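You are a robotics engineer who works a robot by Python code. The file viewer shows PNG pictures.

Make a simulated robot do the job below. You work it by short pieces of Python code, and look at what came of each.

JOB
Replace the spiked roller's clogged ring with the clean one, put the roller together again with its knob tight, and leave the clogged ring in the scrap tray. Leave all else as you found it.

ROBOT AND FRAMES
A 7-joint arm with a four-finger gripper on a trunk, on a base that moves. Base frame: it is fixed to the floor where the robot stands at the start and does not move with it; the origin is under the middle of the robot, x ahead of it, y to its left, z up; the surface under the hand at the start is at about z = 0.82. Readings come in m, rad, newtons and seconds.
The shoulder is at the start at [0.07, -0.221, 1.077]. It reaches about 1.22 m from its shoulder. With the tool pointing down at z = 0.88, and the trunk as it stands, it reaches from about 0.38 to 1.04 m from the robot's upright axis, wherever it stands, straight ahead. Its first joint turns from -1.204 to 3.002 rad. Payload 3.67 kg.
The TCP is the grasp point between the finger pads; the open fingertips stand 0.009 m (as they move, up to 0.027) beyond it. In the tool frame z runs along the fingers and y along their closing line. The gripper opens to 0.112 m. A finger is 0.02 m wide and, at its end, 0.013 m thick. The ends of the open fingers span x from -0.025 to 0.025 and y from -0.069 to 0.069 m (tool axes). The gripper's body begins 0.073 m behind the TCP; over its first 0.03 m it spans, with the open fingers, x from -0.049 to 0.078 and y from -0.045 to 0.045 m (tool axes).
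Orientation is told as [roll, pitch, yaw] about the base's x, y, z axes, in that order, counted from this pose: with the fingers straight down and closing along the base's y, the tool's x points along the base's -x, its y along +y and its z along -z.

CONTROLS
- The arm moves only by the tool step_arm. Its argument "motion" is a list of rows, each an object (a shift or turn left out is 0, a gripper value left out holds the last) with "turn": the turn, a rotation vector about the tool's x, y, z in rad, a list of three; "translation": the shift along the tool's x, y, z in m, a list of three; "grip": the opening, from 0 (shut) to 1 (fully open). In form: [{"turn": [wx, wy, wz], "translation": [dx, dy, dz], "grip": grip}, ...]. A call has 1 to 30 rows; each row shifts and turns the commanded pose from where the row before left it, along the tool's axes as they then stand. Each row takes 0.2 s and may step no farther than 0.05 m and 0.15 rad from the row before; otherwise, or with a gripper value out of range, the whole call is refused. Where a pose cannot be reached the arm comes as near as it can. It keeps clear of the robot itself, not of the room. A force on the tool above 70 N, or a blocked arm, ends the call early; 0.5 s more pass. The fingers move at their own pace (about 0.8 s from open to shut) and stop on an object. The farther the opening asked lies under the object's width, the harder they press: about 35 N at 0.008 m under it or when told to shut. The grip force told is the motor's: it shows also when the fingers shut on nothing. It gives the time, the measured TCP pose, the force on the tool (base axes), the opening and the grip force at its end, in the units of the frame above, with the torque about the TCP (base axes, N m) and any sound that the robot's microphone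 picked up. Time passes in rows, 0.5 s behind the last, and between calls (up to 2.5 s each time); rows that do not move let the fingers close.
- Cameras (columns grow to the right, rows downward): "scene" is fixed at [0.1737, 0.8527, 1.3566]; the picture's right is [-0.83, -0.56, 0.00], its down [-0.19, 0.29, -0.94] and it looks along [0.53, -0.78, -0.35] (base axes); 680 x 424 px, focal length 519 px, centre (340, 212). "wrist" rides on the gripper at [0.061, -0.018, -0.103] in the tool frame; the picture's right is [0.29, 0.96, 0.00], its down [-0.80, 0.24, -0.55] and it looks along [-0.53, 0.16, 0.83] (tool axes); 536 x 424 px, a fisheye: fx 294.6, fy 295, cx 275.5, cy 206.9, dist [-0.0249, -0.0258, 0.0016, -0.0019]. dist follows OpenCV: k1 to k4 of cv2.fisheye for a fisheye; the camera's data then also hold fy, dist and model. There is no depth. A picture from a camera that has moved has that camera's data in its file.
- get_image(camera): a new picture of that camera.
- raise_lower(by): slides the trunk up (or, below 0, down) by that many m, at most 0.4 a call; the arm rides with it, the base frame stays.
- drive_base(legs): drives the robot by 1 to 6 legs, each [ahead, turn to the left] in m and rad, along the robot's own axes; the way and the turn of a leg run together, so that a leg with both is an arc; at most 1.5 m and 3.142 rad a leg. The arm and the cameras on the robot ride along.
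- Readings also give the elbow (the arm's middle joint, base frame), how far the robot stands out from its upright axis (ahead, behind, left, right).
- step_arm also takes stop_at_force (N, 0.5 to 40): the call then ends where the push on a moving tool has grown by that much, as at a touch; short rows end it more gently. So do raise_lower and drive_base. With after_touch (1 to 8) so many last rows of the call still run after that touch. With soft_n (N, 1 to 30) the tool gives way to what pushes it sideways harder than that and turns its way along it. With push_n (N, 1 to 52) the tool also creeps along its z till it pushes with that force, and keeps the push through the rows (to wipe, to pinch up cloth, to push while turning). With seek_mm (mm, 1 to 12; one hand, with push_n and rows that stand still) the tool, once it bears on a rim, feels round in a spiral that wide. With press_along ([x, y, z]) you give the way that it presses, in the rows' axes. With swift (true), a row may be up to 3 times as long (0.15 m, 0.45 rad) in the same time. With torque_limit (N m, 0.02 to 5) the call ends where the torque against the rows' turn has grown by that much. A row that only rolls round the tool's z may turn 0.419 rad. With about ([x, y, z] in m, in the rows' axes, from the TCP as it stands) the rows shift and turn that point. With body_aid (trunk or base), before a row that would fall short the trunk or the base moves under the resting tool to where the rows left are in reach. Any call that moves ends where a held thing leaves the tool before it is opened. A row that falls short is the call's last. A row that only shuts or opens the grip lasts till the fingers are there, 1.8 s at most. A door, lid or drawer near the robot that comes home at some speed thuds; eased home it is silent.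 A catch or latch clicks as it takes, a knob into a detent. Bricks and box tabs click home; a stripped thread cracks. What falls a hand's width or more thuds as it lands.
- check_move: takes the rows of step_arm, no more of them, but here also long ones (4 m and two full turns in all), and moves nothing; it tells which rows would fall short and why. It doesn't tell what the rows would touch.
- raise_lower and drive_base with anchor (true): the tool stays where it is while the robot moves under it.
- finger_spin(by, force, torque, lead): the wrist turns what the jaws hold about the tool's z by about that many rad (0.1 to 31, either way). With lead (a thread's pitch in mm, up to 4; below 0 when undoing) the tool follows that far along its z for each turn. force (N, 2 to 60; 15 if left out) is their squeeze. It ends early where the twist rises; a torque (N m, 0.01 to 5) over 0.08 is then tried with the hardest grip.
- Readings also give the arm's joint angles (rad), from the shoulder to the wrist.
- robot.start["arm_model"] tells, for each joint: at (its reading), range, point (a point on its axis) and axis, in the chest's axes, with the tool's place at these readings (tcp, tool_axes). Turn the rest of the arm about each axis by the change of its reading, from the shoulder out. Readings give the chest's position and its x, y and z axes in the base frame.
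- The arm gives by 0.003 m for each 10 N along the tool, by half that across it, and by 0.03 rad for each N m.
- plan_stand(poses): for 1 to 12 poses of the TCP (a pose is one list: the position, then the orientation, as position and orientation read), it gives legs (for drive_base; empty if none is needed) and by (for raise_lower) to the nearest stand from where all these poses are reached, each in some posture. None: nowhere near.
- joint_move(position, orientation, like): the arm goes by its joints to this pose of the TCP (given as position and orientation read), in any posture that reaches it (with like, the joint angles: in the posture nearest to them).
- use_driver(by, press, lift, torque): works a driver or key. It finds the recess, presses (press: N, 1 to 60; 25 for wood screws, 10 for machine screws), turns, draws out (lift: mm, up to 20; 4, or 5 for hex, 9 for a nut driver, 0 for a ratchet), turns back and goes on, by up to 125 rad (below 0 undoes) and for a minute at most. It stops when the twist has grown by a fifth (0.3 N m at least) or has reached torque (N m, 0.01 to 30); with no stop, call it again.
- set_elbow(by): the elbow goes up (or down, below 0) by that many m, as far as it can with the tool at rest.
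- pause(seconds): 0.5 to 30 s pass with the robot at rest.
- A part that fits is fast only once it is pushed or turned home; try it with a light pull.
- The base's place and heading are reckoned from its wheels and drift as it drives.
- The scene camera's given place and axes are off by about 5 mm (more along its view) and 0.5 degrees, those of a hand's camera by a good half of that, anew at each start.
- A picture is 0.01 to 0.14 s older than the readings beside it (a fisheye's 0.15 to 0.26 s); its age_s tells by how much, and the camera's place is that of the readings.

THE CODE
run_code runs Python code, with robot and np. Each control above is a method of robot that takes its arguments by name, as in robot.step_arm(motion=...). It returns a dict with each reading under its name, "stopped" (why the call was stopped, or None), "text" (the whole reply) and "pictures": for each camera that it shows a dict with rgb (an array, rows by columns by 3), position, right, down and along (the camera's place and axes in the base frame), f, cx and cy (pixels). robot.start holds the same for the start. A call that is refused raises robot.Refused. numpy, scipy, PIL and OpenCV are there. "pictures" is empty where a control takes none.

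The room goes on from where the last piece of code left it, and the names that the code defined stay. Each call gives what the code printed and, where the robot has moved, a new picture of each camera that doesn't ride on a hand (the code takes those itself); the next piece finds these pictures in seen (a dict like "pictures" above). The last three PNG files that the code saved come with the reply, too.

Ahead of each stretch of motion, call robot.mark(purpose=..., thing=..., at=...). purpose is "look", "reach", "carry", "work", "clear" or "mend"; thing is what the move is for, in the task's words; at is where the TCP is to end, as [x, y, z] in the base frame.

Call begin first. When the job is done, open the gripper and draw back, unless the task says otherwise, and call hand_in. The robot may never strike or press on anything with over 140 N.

Request:
begin()

```text
The code runs in /workdir/runs/start0.
time: 0.0
position: [0.635, -0.0401, 1.265]
orientation: [0.0, 0.002, -0.001]
force: [0.2, 1.2, 0.1]
moment: [-0.02, -0.02, 0.01]
opening: 0.112
grip_force: 0.1
joint angles: [2.943, 0.059, 0.421, 1.686, -0.14, -1.3, 0.442]
elbow: [0.2069, -0.2385, 1.5779]
trunk travel left (down, up): [-0.525, 0.315]
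robot x, y, heading: [-0.002, 0.0054, 0.001]
stands out: [0.694, 0.28, 0.3, 0.313]
chest position: [0.0001, 0.0002, 1.0763]
chest axes: [[1.0, 0.0, -0.0001], [0.0, 1.0, 0.0002], [0.0001, -0.0002, 1.0]]
at 0 s; pictures: scene
```

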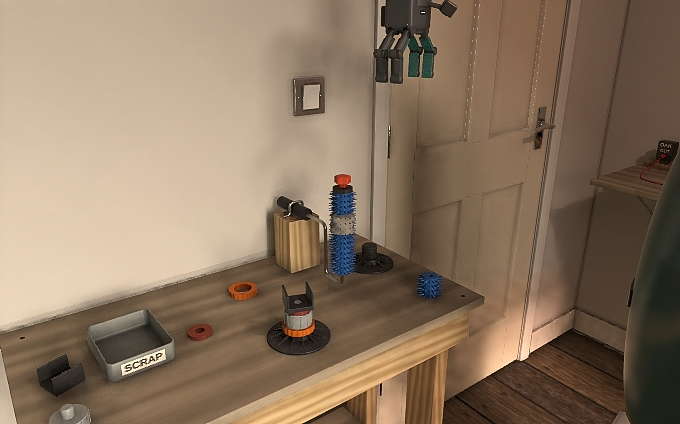

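```python
import numpy as np, cv2
from PIL import Image
print(robot.start.keys())
for k,v in robot.start.items():
    if k not in('pictures',): print(k, v)
s=robot.get_image(camera='scene'); w=robot.get_image(camera='wrist')
print(s.keys()); 
for k,v in w['pictures']['wrist'].items():
    if k!='rgb': print(k,v)
for k,v in s['pictures']['scene'].items():
    if k!='rgb': print(k,v)
S0=s['pictures']['scene']; W0=w['pictures']['wrist']
Image.fromarray(W0['rgb']).resize((1072,848),Image.LANCZOS).save('w.png')
im=Image.fromarray(S0['rgb'])
im.crop((230,150,470,370)).resize((1200,1100),Image.LANCZOS).save('s1.png')
im.crop((0,250,280,424)).resize((1120,696),Image.LANCZOS).save('s2.png')
```

```text
dict_keys(['stopped', 'text', 'time', 'position', 'orientation', 'force', 'moment', 'opening', 'grip_force', 'joint angles', 'elbow', 'trunk travel left (down, up)', 'robot x, y, heading', 'stands out', 'chest position', 'chest axes', 'pictures', 'arm_model'])
stopped None
text time: 0.0
position: [0.635, -0.0401, 1.265]
orientation: [0.0, 0.002, -0.001]
force: [0.2, 1.2, 0.1]
moment: [-0.02, -0.02, 0.01]
opening: 0.112
grip_force: 0.1
joint angles: [2.943, 0.059, 0.421, 1.686, -0.14, -1.3, 0.442]
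elbow: [0.2069, -0.2385, 1.5779]
trunk travel left (down, up): [-0.525, 0.315]
robot x, y, heading: [-0.002, 0.0054, 0.001]
stands out: [0.694, 0.28, 0.3, 0.313]
chest position: [0.0001, 0.0002, 1.0763]
chest axes: [[1.0, 0.0, -0.0001], [0.0, 1.0, 0.0002], [0.0001, -0.0002, 1.0]]
time 0.0
position [0.635, -0.0401, 1.265]
orientation [0.0, 0.002, -0.001]
force [0.2, 1.2, 0.1]
moment [-0.02, -0.02, 0.01]
opening 0.112
grip_force 0.1
joint angles [2.943, 0.059, 0.421, 1.686, -0.14, -1.3, 0.442]
elbow [0.2069, -0.2385, 1.5779]
trunk travel left (down, up) [-0.525, 0.315]
robot x, y, heading [-0.002, 0.0054, 0.001]
stands out [0.694, 0.28, 0.3, 0.313]
chest position [0.0001, 0.0002, 1.0763]
chest axes [[1.0, 0.0, -0.0001], [0.0, 1.0, 0.0002], [0.0001, -0.0002, 1.0]]
arm_model {'at': [2.94245, 0.06021, 0.42062, 1.68564, -0.14015, -1.29992, 0.44174], 'range': [[-1.15192, 2.96706], [-0.40143, 2.56563], [-2.56563, 2.56563], [0.03491, 2.51327], [-2.86234, 2.86234], [-2.00713, 2.00713], [-3.00197, 3.00197]], 'point': [[0.0699, -0.1359, 0.0001], [0.0699, -0.2212, 0.0001], [0.1007, -0.2306, 0.1528], [0.2054, -0.2375, 0.5032], [0.3501, -0.1747, 0.497], [0.6345, -0.0404, 0.4097], [0.6345, -0.0404, 0.3547]], 'axis': [[0.0, -1.0, 0.0002], [0.9803, 0.0, -0.1977], [0.1974, -0.06, 0.9785], [-0.3894, 0.9112, 0.1344], [0.8711, 0.4117, -0.2676], [0.4274, -0.9041, 0.0002], [0.0001, -0.0002, -1.0]], 'slides': [False, False, False, False, False, False, False], 'tcp': [0.6345, -0.0404, 0.1882], 'tool_axes': [[-1.0, 0.0001, -0.0001], [0.0001, 1.0, -0.0002], [0.0001, -0.0002, -1.0]]}
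dict_keys(['stopped', 'text', 'taken', 'pictures'])
position [ 0.5746 -0.0595  1.3688]
right [-0.2864  0.9581 -0.    ]
down [0.798  0.2385 0.5534]
along [ 0.5303  0.1585 -0.8329]
f 294.6
cx 275.5
cy 206.9
fy 295.0
dist [-0.0249 -0.0258  0.0016 -0.0019]
model fisheye
age_s 0.195
position [0.1737 0.8527 1.3566]
right [-0.8282 -0.5604  0.    ]
down [-0.1946  0.2877 -0.9377]
along [ 0.5255 -0.7767 -0.3473]
f 519.0
cx 340.0
cy 212.0
age_s 0.1
at 0 s; pictures: w.png, s1.png, s2.png
```

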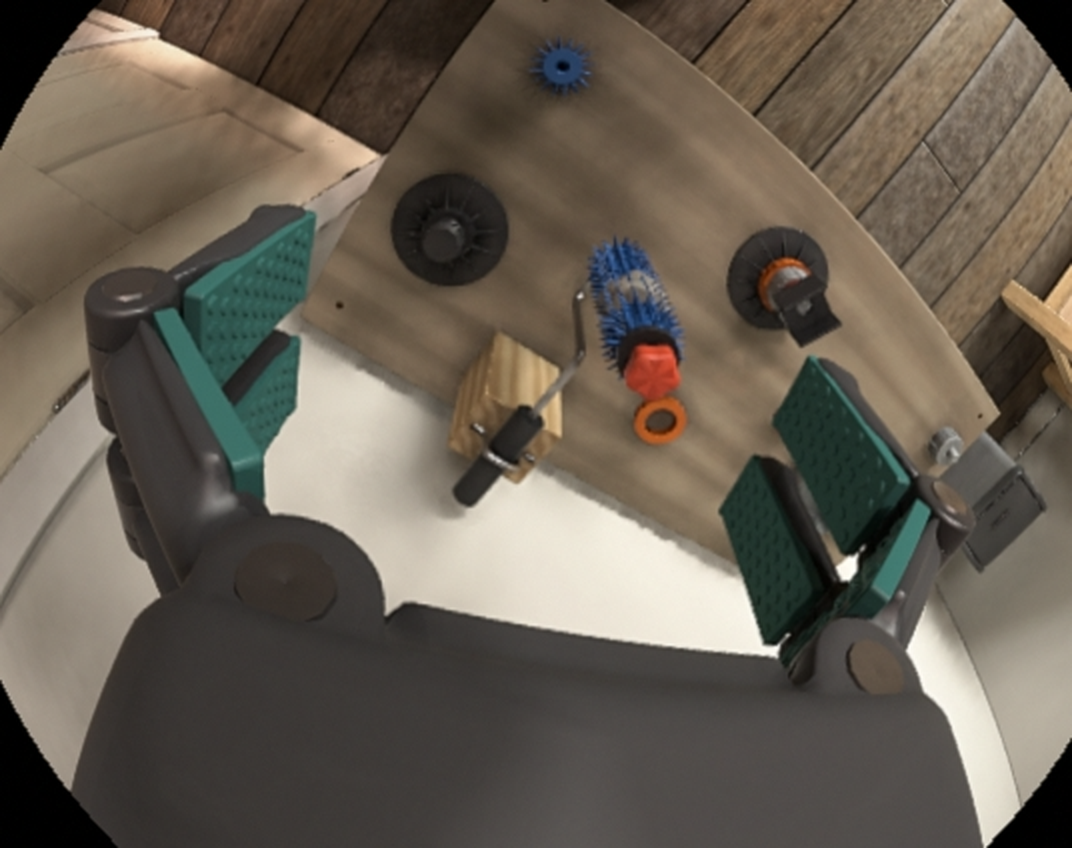

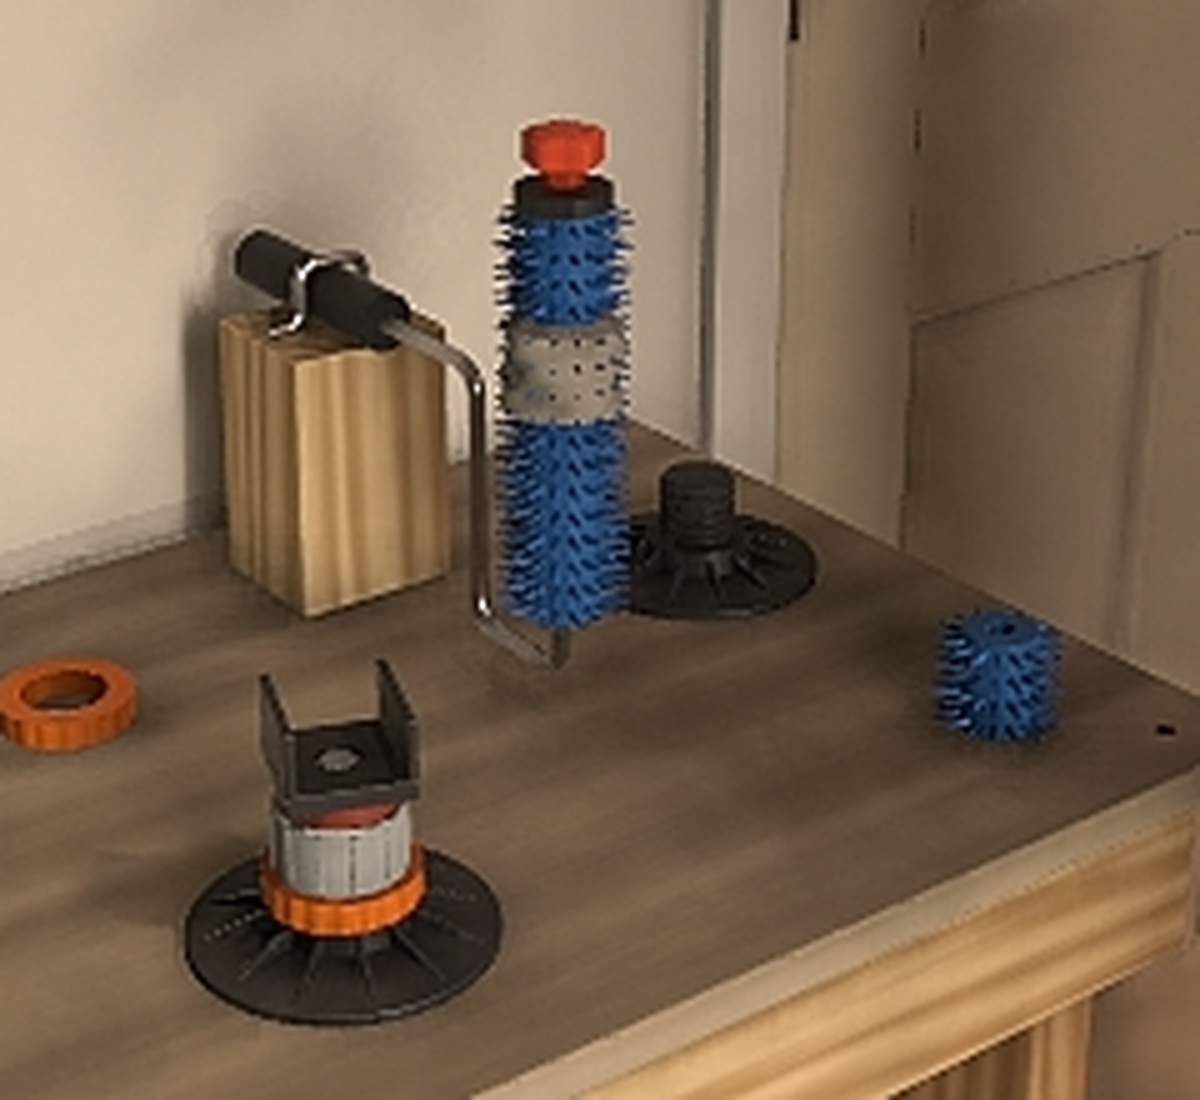

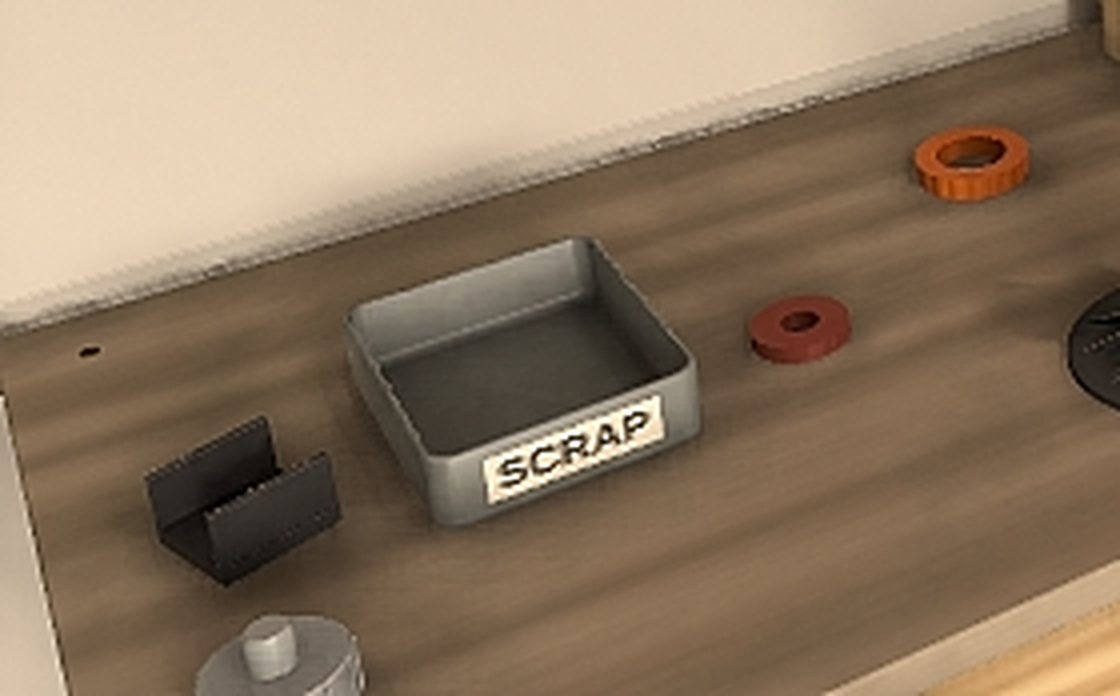

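```python
from scipy.spatial.transform import Rotation as Rot
from scipy.optimize import least_squares
def ray(P,u,v):
    if P.get('model')=='fisheye':
        K=np.array([[P['f'],0,P['cx']],[0,P['fy'],P['cy']],[0,0,1.]])
        x=(u-P['cx'])/P['f']; y=(v-P['cy'])/P['fy']; td=np.hypot(x,y); k=P['dist']; t=td
        for _ in range(20):
            f=t*(1+k[0]*t**2+k[1]*t**4+k[2]*t**6+k[3]*t**8)-td
            t-=f/(1+3*k[0]*t**2+5*k[1]*t**4+7*k[2]*t**6+9*k[3]*t**8)
        d=np.array([np.sin(t)*x/max(td,1e-9),np.sin(t)*y/max(td,1e-9),np.cos(t)])
    else:
        d=np.array([(u-P['cx'])/P['f'],(v-P['cy'])/P['f'],1.])
    d=d[0]*np.array(P['right'])+d[1]*np.array(P['down'])+d[2]*np.array(P['along'])
    return np.array(P['position'],float), d/np.linalg.norm(d)
def proj(P,X):
    X=np.atleast_2d(X)-np.array(P['position'])
    x=X@np.array(P['right']);y=X@np.array(P['down']);z=X@np.array(P['along'])
    if P.get('model')=='fisheye':
        r=np.hypot(x,y);t=np.arctan2(r,z);k=P['dist']
        td=t*(1+k[0]*t**2+k[1]*t**4+k[2]*t**6+k[3]*t**8)
        return np.c_[P['cx']+P['f']*td*x/r,P['cy']+P['fy']*td*y/r]
    return np.c_[P['cx']+P['f']*x/z,P['cy']+P['f']*y/z]
def onz(P,u,v,z):
    o,d=ray(P,u,v); return o+d*(z-o[2])/d[2]
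def tri(obs):
    A=np.zeros((3,3));b=np.zeros(3)
    for P,u,v in obs:
        o,d=ray(P,u,v);M=np.eye(3)-np.outer(d,d);A+=M;b+=M@o
    X=np.linalg.solve(A,b)
    return X,[np.round(proj(P,X)[0]-[u,v],1) for P,u,v in obs]
def crop(P,box,sc,name,grid=10,marks=None,gamma=1.0):
    rgb=P['rgb']
    if gamma!=1: rgb=(255*(rgb/255.)**gamma).astype(np.uint8)
    im=np.array(Image.fromarray(rgb).crop(box).resize(((box[2]-box[0])*sc,(box[3]-box[1])*sc),Image.BICUBIC)).copy()
    if grid:
        for u in range((box[0]//grid+1)*grid,box[2],grid):
            x=int((u-box[0]+.5)*sc); cv2.line(im,(x,0),(x,8),(255,255,0),1); cv2.putText(im,str(u),(x-12,20),0,.38,(255,255,0),1)
        for v in range((box[1]//grid+1)*grid,box[3],grid):
            y=int((v-box[1]+.5)*sc); cv2.line(im,(0,y),(8,y),(255,255,0),1); cv2.putText(im,str(v),(10,y+4),0,.38,(255,255,0),1)
    if marks is not None:
        for u,v in marks:
            cv2.circle(im,(int((u-box[0]+.5)*sc),int((v-box[1]+.5)*sc)),1,(0,255,0),-1)
    Image.fromarray(im).save(name)
crop(S0,(315,165,375,295),9,'a.png')
crop(W0,(250,100,370,240),8,'b.png')
crop(W0,(250,0,320,65),12,'c.png')
print('knob top',tri([(S0,342.3,176.5),(W0,326,186)]))
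print('clean top',tri([(S0,429.8,275.3),(W0,281,32.5)]))
print('orange',tri([(S0,242.6,287.5),(W0,330,209.5)]))
print('post',tri([(S0,369.3,245.0),(W0,221,120)]))
print('hole',tri([(S0,462.6,295.6),(W0,272,-0.5)]))
```

```text
knob top (array([0.71710007, 0.04451068, 1.07088491]), [array([-0.8, -0.6]), array([-0.2, -1.7])])
clean top (array([ 0.56380243, -0.05352812,  0.85711556]), [array([-1.2, -0.1]), array([-0.2, -1.3])])
orange (array([0.89016132, 0.16254066, 0.82676646]), [array([-0.4, -0.3]), array([-0.1, -0.5])])
post (array([ 0.74486044, -0.1111216 ,  0.86029185]), [array([-0.8, -0.3]), array([-0.1, -1. ])])
hole (array([ 0.5029508 , -0.08785663,  0.81200764]), [array([-1.8, -0. ]), array([-0.2, -1.7])])
at 0 s; pictures: a.png, b.png, c.png
```

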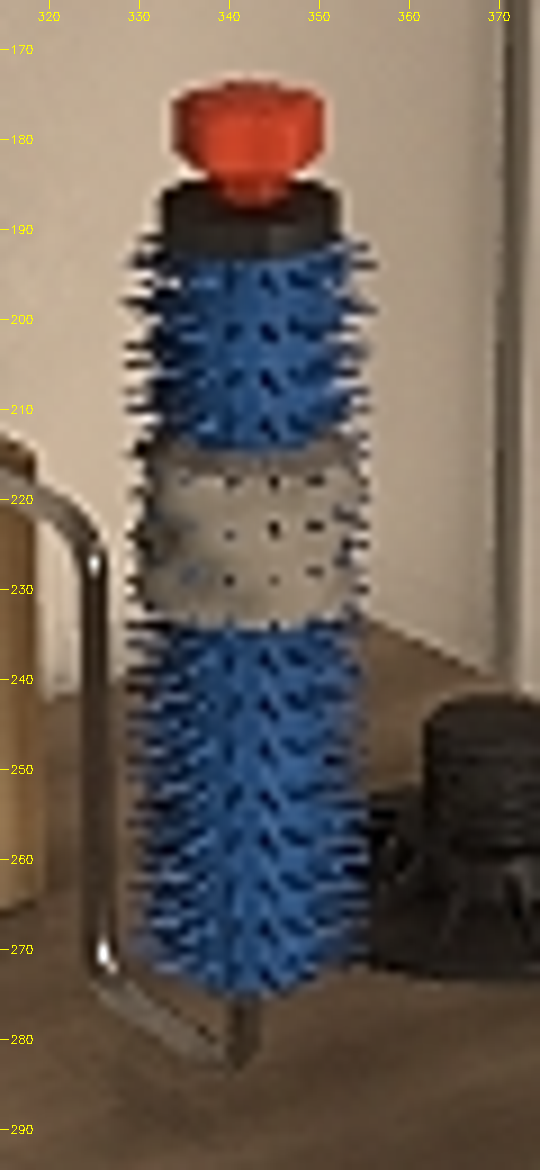

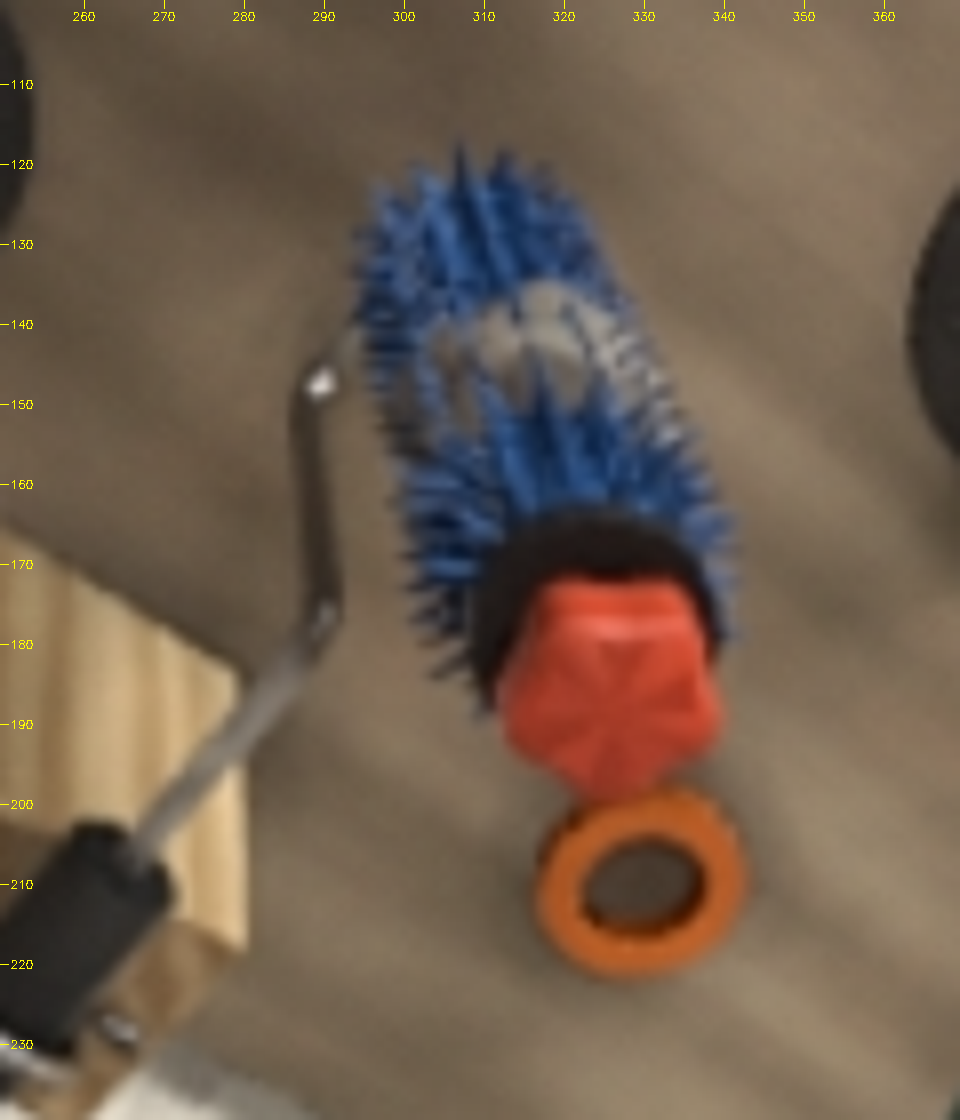

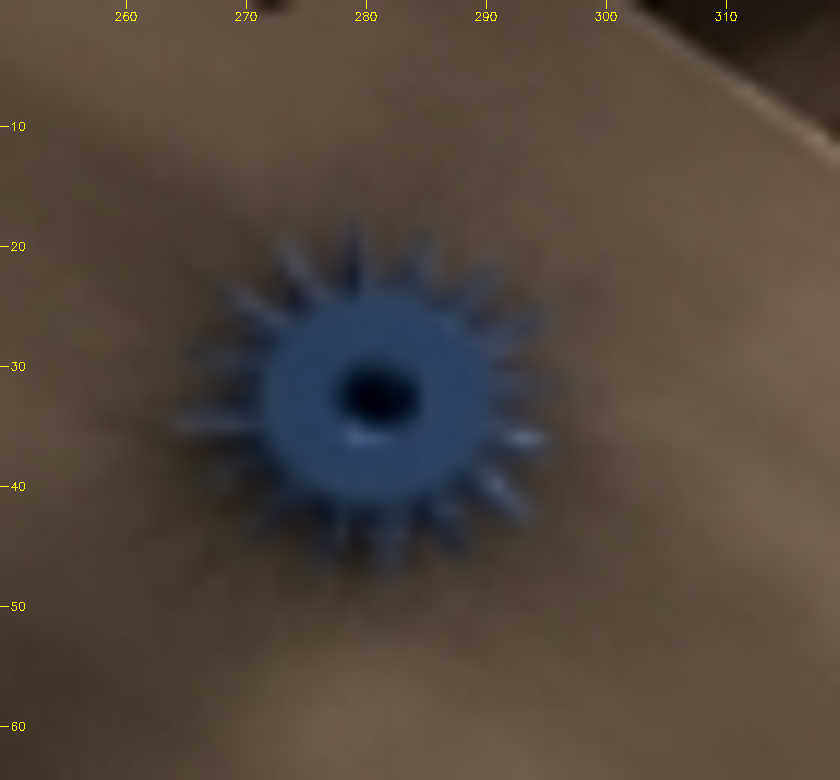

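```python
ax=np.array([0.717,0.0445])
def zfront(P,u,v,r,ax):
    o,d=ray(P,u,v); dist=np.linalg.norm(ax-o[:2])-r
    return o[2]+d[2]*dist/np.linalg.norm(d[:2])
for n,v,r in [('knob top back',173.7,-0.015),('knob head bottom',184.0,.013),('knob neck bottom',187.3,.008),('cap top back',184.0,-.0195),('cap top front',188.3,.0195),('cap bottom',193.3,.0195),('top ring bottom',214.6,.017),('clog bottom',234.5,.022),('bottom',275.3,.017),('wire',283,0)]:
    print(n, round(zfront(S0,342.3,v,r,ax),4))
print('wire top',tri([(S0,325,226),(W0,290,177)]))
print('wire bot',tri([(S0,326,271),(W0,289.5,147.5)]))
print('handle start',tri([(S0,308.5,215),(W0,266,207)]))
print('handle end',tri([(S0,280,200),(W0,232,248)]))
print('pedestal',tri([(S0,297.5,302),(W0,402,152.5)]))
for n,u,v,z in [('tray c1',87,328,.855),('c2',146,309,.855),('c3',174,341,.855),('c4',108,365,.855),('c4b',111,381,.815),('c3b',175,359,.815),('red',200,330,.823),('table corner',484,298,.815),('edge',215,421,.815),('ped',298,336,.815),('base2',369,262,.815),('back',0,334,.815),('back2',273,255,.815)]:
    print(n,np.round(onz(S0,u,v,z),3))
crop(S0,(405,260,455,310),14,'a.png')
crop(S0,(75,295,225,395),7,'b.png')
```

```text
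knob top back 1.0712
knob head bottom 1.0585
knob neck bottom 1.0503
cap top back 1.0485
cap top front 1.0519
cap bottom 1.0418
top ring bottom 0.9968
clog bottom 0.9564
bottom 0.8633
wire 0.8364
wire top (array([0.7764168 , 0.0247093 , 0.94789569]), [array([-1.6, -0.9]), array([-0.3, -2.4])])
wire bot (array([0.7702897 , 0.02689451, 0.84246556]), [array([-0.3, -0.2]), array([-0.1, -0.4])])
handle start (array([0.83828147, 0.00212427, 0.95362763]), [array([-1.8, -1.3]), array([-0.3, -2.9])])
handle end (array([ 0.94739508, -0.03359009,  0.95597916]), [array([-0.6, -0.6]), array([-0.1, -1. ])])
pedestal (array([0.69298643, 0.22429149, 0.88639741]), [array([-1.2, -0.7]), array([-0.1, -1.3])])
tray c1 [0.972 0.457 0.855]
c2 [0.94  0.36  0.855]
c3 [0.815 0.398 0.855]
c4 [0.848 0.498 0.855]
c4b [0.86  0.491 0.815]
c3b [0.822 0.396 0.815]
red [0.845 0.319 0.823]
table corner [ 0.458 -0.1    0.815]
edge [0.657 0.46  0.815]
ped [0.691 0.225 0.815]
base2 [ 0.744 -0.113  0.815]
back [1.149 0.526 0.815]
back2 [ 0.959 -0.015  0.815]
at 0 s; pictures: a.png, b.png
```

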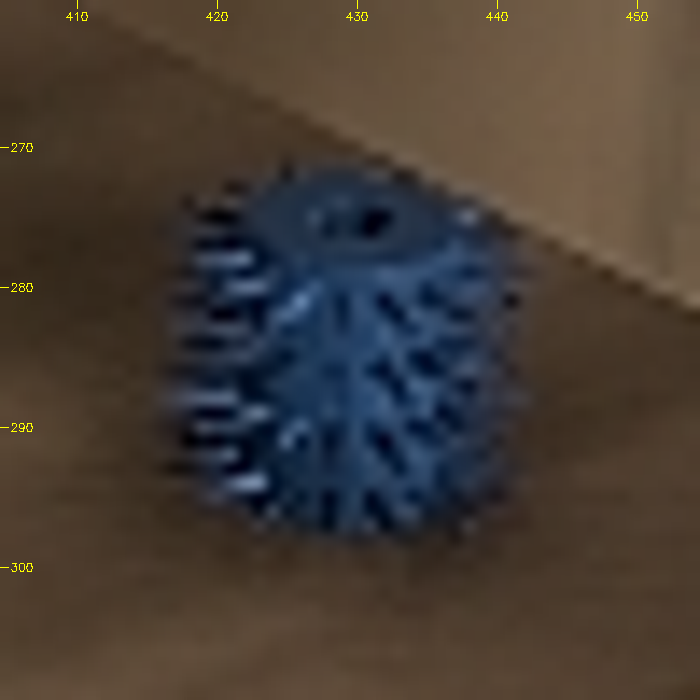

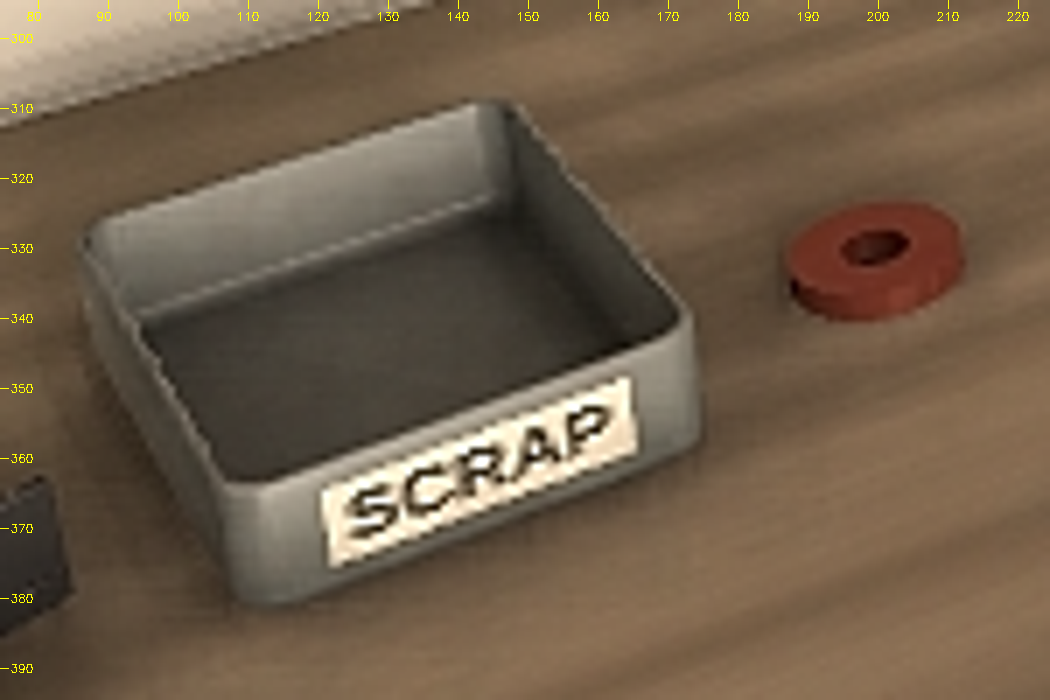

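```python
R0=np.diag([-1.,1,-1])
def Rof(o): return Rot.from_euler('xyz',o).as_matrix()@R0
last=dict(robot.start)
def upd(r):
    global last
    last=r; return r
def show(r):
    print({k:r.get(k) for k in('stopped','time','position','orientation','force','moment','opening','grip_force')})
    extra=[l for l in r['text'].split('\n') if not l.split(':')[0] in ('time','position','orientation','force','moment','opening','grip_force','joint angles','elbow','trunk travel left (down, up)','robot x, y, heading','stands out','chest position','chest axes')]
    if extra: print(extra)
def smooth(pts,rad):
    pts=[np.array(p,float) for p in pts]; out=[pts[0]]
    for i in range(1,len(pts)-1):
        a,b,c=pts[i-1],pts[i],pts[i+1]
        ri=rad[i-1] if hasattr(rad,'__len__') else rad
        la=np.linalg.norm(a-b);lc=np.linalg.norm(c-b)
        if la<1e-6 or lc<1e-6: continue
        p=b+(a-b)/la*min(ri,la*(1 if i==1 else .5));q=b+(c-b)/lc*min(ri,lc*(1 if i==len(pts)-2 else .5))
        for t in np.linspace(0,1,12): out.append((1-t)**2*p+2*t*(1-t)*b+t*t*q)
    out.append(pts[-1]); return np.array(out)
def plan(wps,ori=(0,0,0),grip=None,step=0.035,rad=0.03,gspan=(0,1),ospan=(0,1),n=None,g0=None):
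    p0=np.array(last['position'],float);Ra=Rof(last['orientation']);Rb=Rof(ori) if ori is not None else Ra
    path=smooth([p0]+list(wps),rad)
    s=np.r_[0,np.cumsum(np.linalg.norm(np.diff(path,axis=0),axis=1))];L=s[-1]
    rv=Rot.from_matrix(Ra.T@Rb).as_rotvec()
    if n is None: n=int(min(30,max(2,np.ceil(L/step*1.3),np.ceil(np.linalg.norm(rv)/0.13*1.3/(ospan[1]-ospan[0])))))
    t=(np.arange(n)+.5)/n; v=np.minimum(1,np.minimum(t,1-t)/0.25+0.08); f=np.cumsum(v)/v.sum()
    rows=[];pp=p0;Rp=Ra
    if g0 is None: g0=last['opening']/0.112
    for fi in f:
        p=np.array([np.interp(fi*L,s,path[:,k]) for k in range(3)])
        fo=np.clip((fi-ospan[0])/(ospan[1]-ospan[0]),0,1)
        R=Ra@Rot.from_rotvec(rv*fo).as_matrix()
        row={'translation':(Rp.T@(p-pp)).tolist(),'turn':Rot.from_matrix(Rp.T@R).as_rotvec().tolist()}
        if grip is not None:
            fg=np.clip((fi-gspan[0])/(gspan[1]-gspan[0]),0,1)
            if fg>0: row['grip']=float(np.clip(g0+(grip/0.112-g0)*fg,0,1))
        rows.append(row);pp=p;Rp=R
    return rows
def go(wps,kw={},**a):
    r=upd(robot.step_arm(motion=plan(wps,**a),**kw)); show(r); return r
def pics():
    return robot.get_image(camera='scene')['pictures']['scene'],robot.get_image(camera='wrist')['pictures']['wrist']
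def big(P,name,sc=2): Image.fromarray(P['rgb']).resize((P['rgb'].shape[1]*sc,P['rgb'].shape[0]*sc),Image.BICUBIC).save(name)
robot.mark(purpose='reach',thing="the roller's knob",at=[0.717,0.0445,1.078])
go([[0.717,0.0445,1.19],[0.717,0.0445,1.125]],grip=0.056,rad=0.06)
S1,W1=pics(); big(W1,'w.png'); crop(S1,(300,90,390,220),8,'a.png')
```

```text
{'stopped': None, 'time': 2.0, 'position': [0.7162, 0.0442, 1.1262], 'orientation': [0.006, -0.001, 0.001], 'force': [-0.1, 0.7, 0.4], 'moment': [0.01, 0.03, 0.06], 'opening': 0.0554, 'grip_force': 0.0}
["joints allow a turn about the tool's z of: [0.873, -4.189]"]
at 2 s; pictures: scene, w.png, a.png
```

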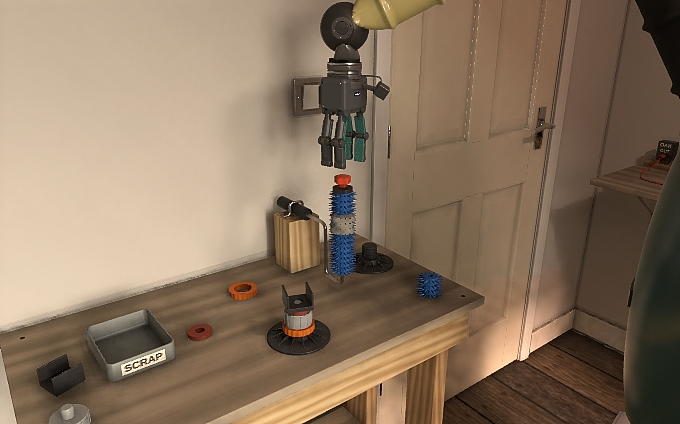

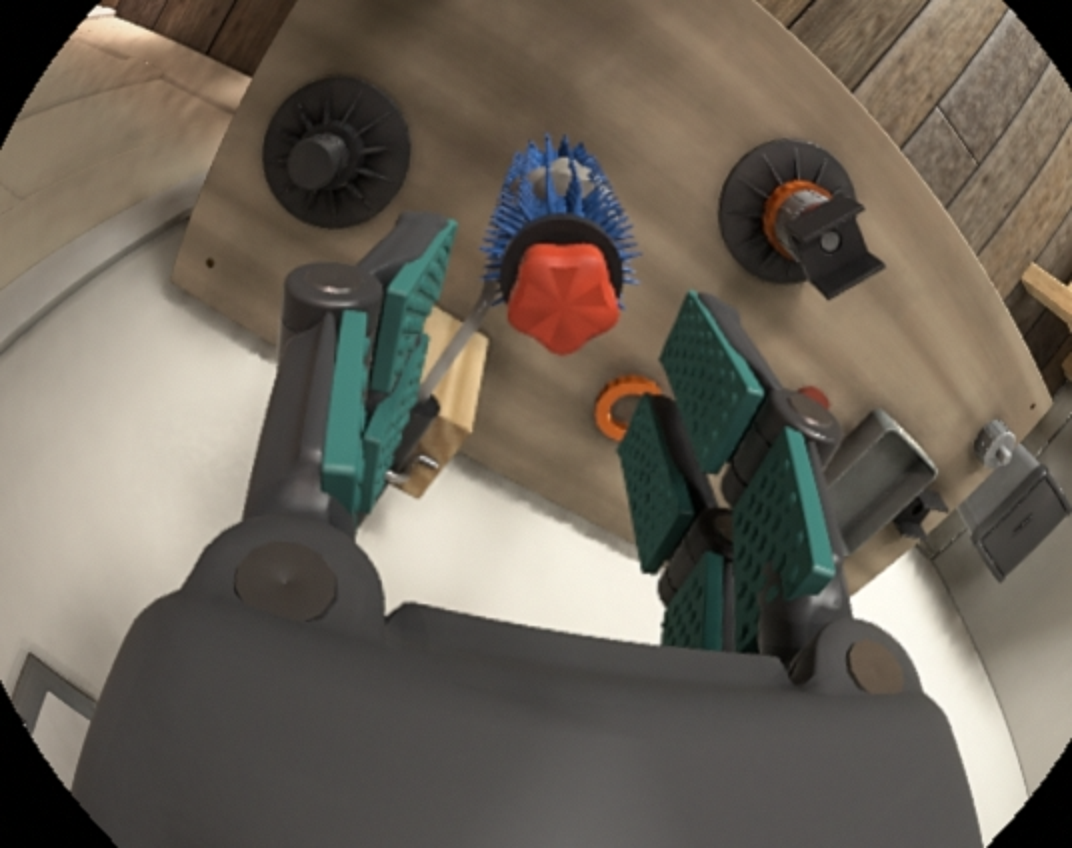

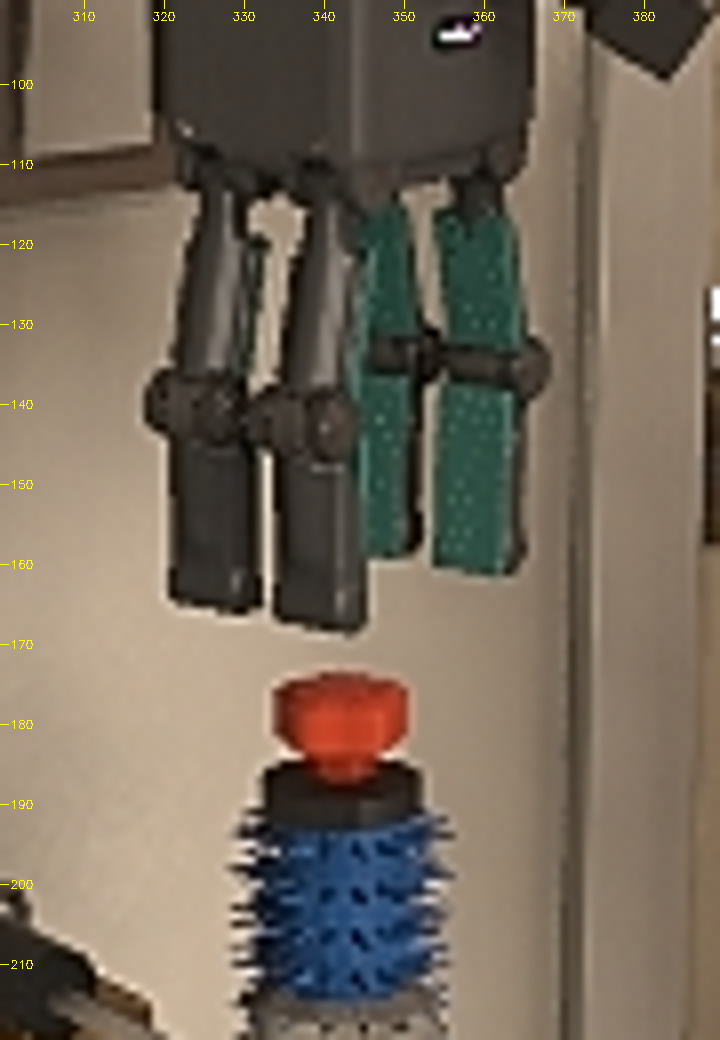

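```python
L1=dict(last)
crop(W1,(235,95,330,190),11,'a.png')
crop(W1,(150,95,250,265),7,'b.png',gamma=.7)
crop(W1,(295,135,425,305),7,'c.png',gamma=.7)
Rt=Rof(L1['orientation']);p=np.array(L1['position'])
print('cam in tool',Rt.T@(np.array(W1['position'])-p))
for e in (0.02,0.025):
  for y in(-1,1):
    print(e,y,np.round(proj(W1,[p+Rt@[x,y*0.0277,e] for x in(.025,.005,-.005,-.025)]),1).tolist())
    print('   scene',np.round(proj(S1,[p+Rt@[x,y*0.0277,e] for x in(.025,.005,-.005,-.025)]),1).tolist())
```

```text
cam in tool [ 0.06061604 -0.01851999 -0.10327365]
0.02 -1 [[231.5, 108.4], [221.6, 149.3], [217.3, 168.2], [210.1, 202.4]]
   scene [[360.5, 157.3], [351.9, 155.9], [347.6, 155.2], [339.2, 153.8]]
0.02 1 [[350.6, 143.3], [334.7, 179.9], [327.1, 196.8], [313.0, 227.5]]
   scene [[344.8, 163.3], [335.9, 161.7], [331.6, 160.9], [323.0, 159.4]]
0.025 -1 [[233.1, 105.6], [223.3, 145.2], [219.1, 163.6], [211.9, 197.2]]
   scene [[360.5, 159.8], [351.9, 158.4], [347.6, 157.6], [339.2, 156.2]]
0.025 1 [[348.3, 139.5], [333.0, 175.1], [325.7, 191.7], [312.1, 221.9]]
   scene [[344.8, 165.9], [335.9, 164.3], [331.6, 163.5], [323.0, 162.0]]
at 2 s; pictures: a.png, b.png, c.png
```

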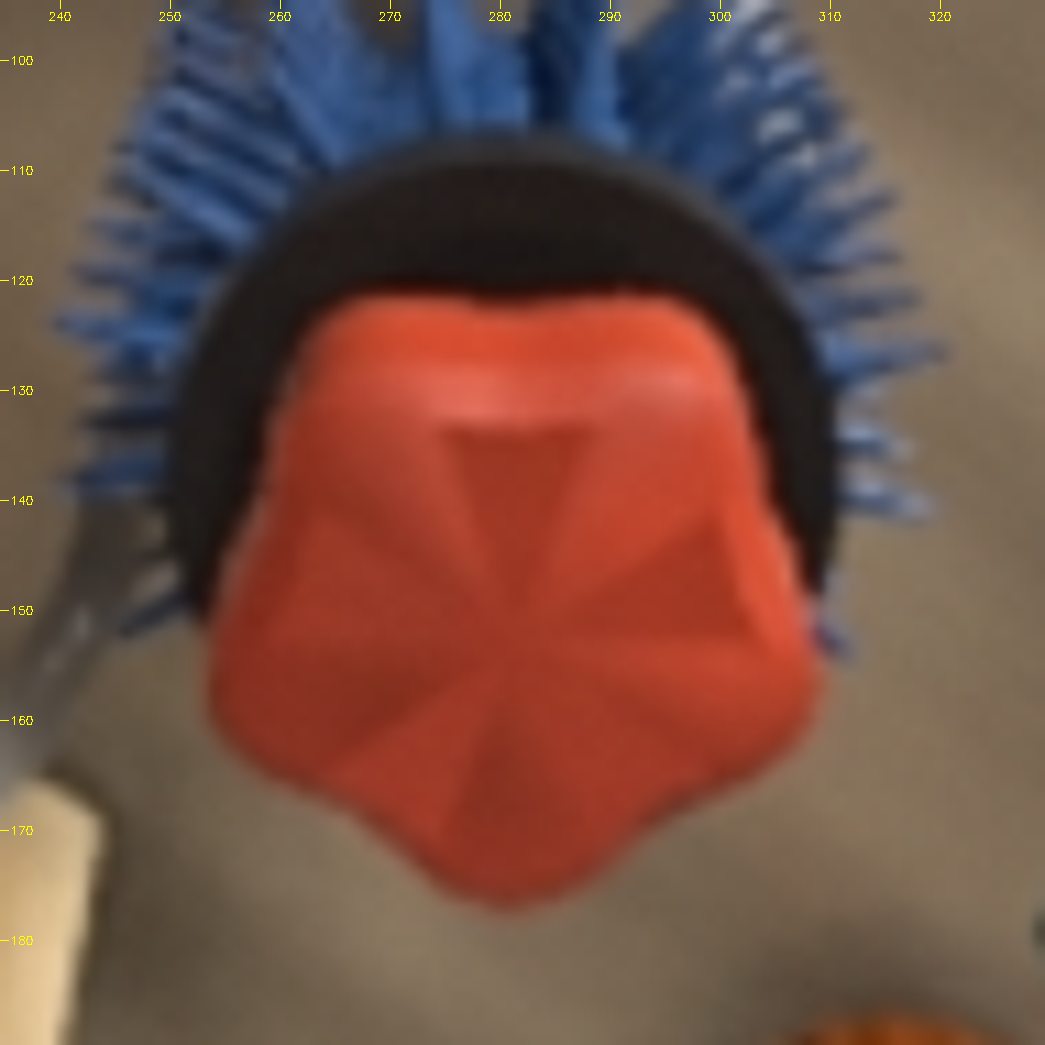

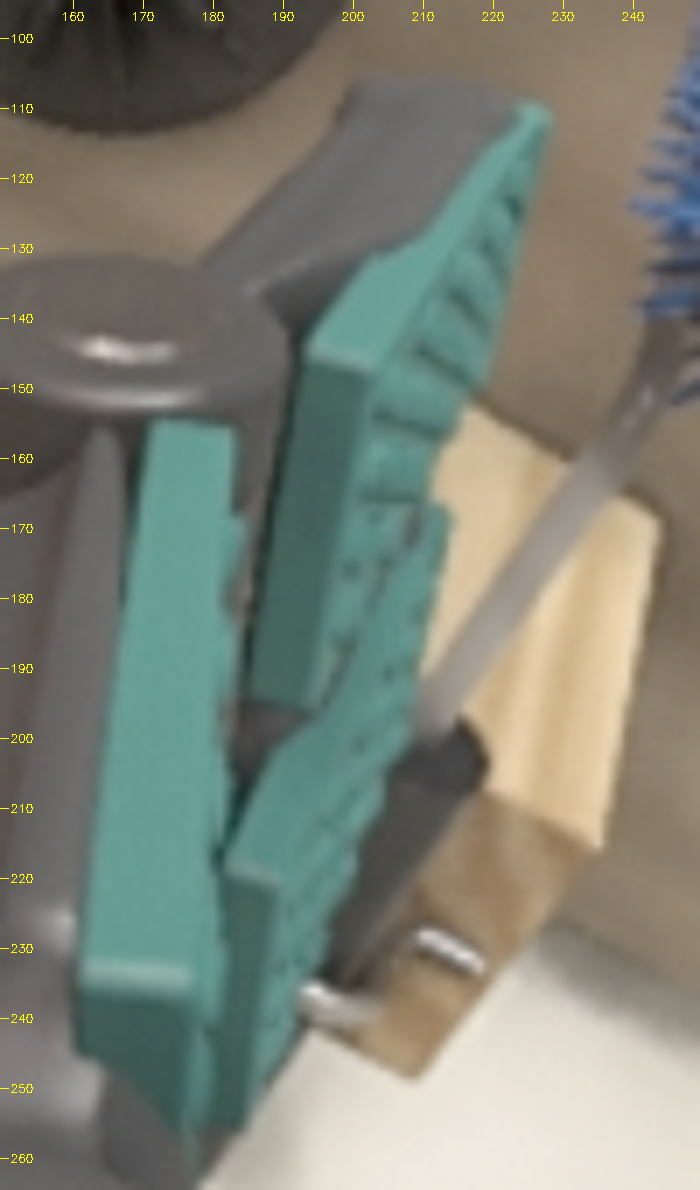

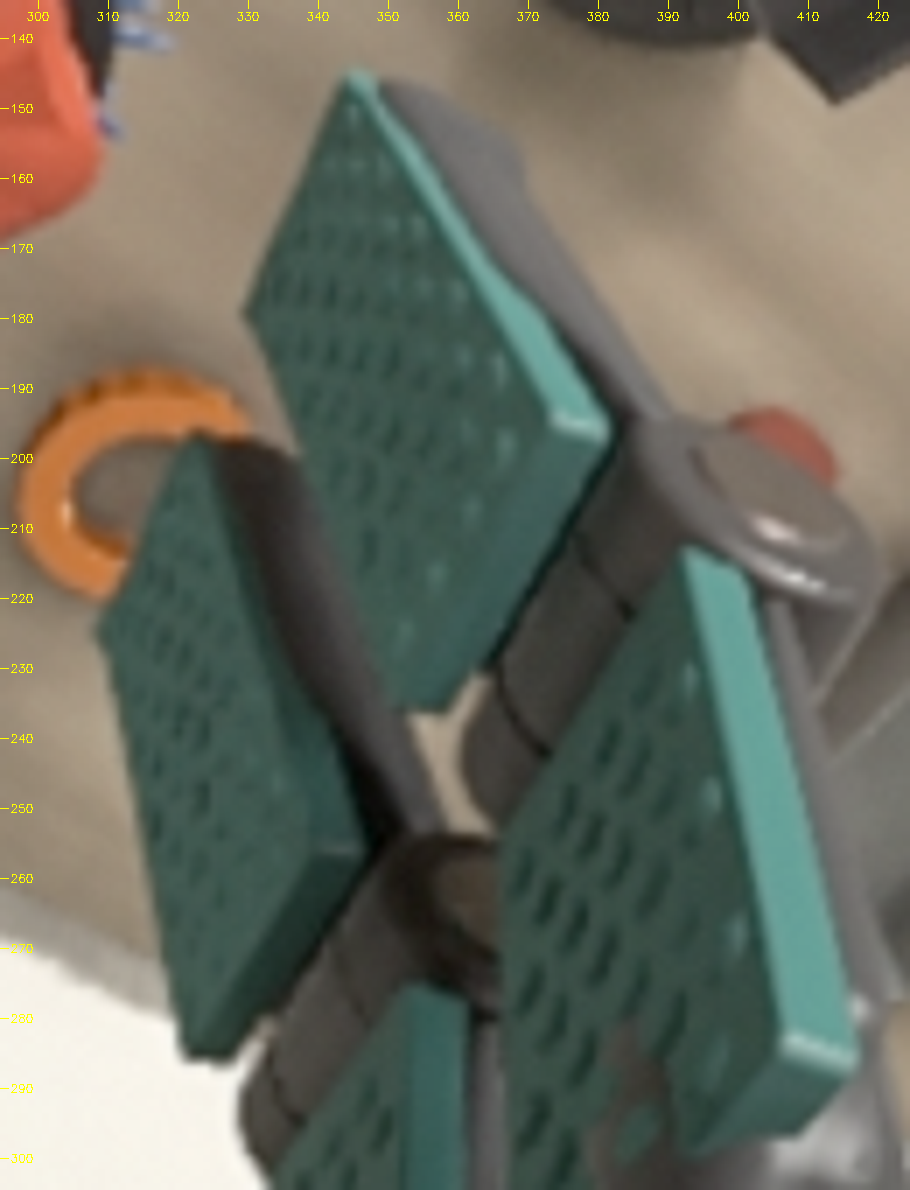

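```python
L0=dict(robot.start)
def mosaic(items,name,h=14,sc=9,cols=4,gamma=.75):
    tiles=[]
    for P,u,v in items:
        u0,v0=int(round(u)),int(round(v))
        rgb=(255*(P['rgb']/255.)**gamma).astype(np.uint8)
        t=np.array(Image.fromarray(rgb).crop((u0-h,v0-h,u0+h+1,v0+h+1)).resize(((2*h+1)*sc,)*2,Image.BICUBIC)).copy()
        x,y=int((u-u0+h+.5)*sc),int((v-v0+h+.5)*sc)
        cv2.drawMarker(t,(x,y),(255,255,0),cv2.MARKER_CROSS,9,1); cv2.putText(t,f'{u:.1f},{v:.1f}',(3,14),0,.5,(255,255,0),1)
        tiles.append(t)
    while len(tiles)%cols: tiles.append(np.zeros_like(tiles[0]))
    Image.fromarray(np.vstack([np.hstack(tiles[i:i+cols]) for i in range(0,len(tiles),cols)])).save(name)
mosaic([(W0,326.2,187.2),(W0,221,120),(W0,402,152.5),(W0,169.5,152.3),(W0,489.8,207.5),(W0,330,209.8),(W1,156.3,81.3),(W1,414.8,120.8),(W1,104.8,131.3),(W1,516.3,202.8),(S0,369.3,245),(S0,297.5,302),(S0,242.6,287.5),(S0,22.5,337.5),(S0,462.6,295.6),(S0,342.3,175.5)],'a.png')
mosaic([(W0,157.3,106.5),(W0,404.8,178.8),(W0,386.3,211.8),(W0,375.8,228.3),(W0,359.8,255.3),(W0,149,168.5),(W0,149,200),(W0,152,150)],'b.png')
```

```text
at 2 s; pictures: a.png, b.png
```

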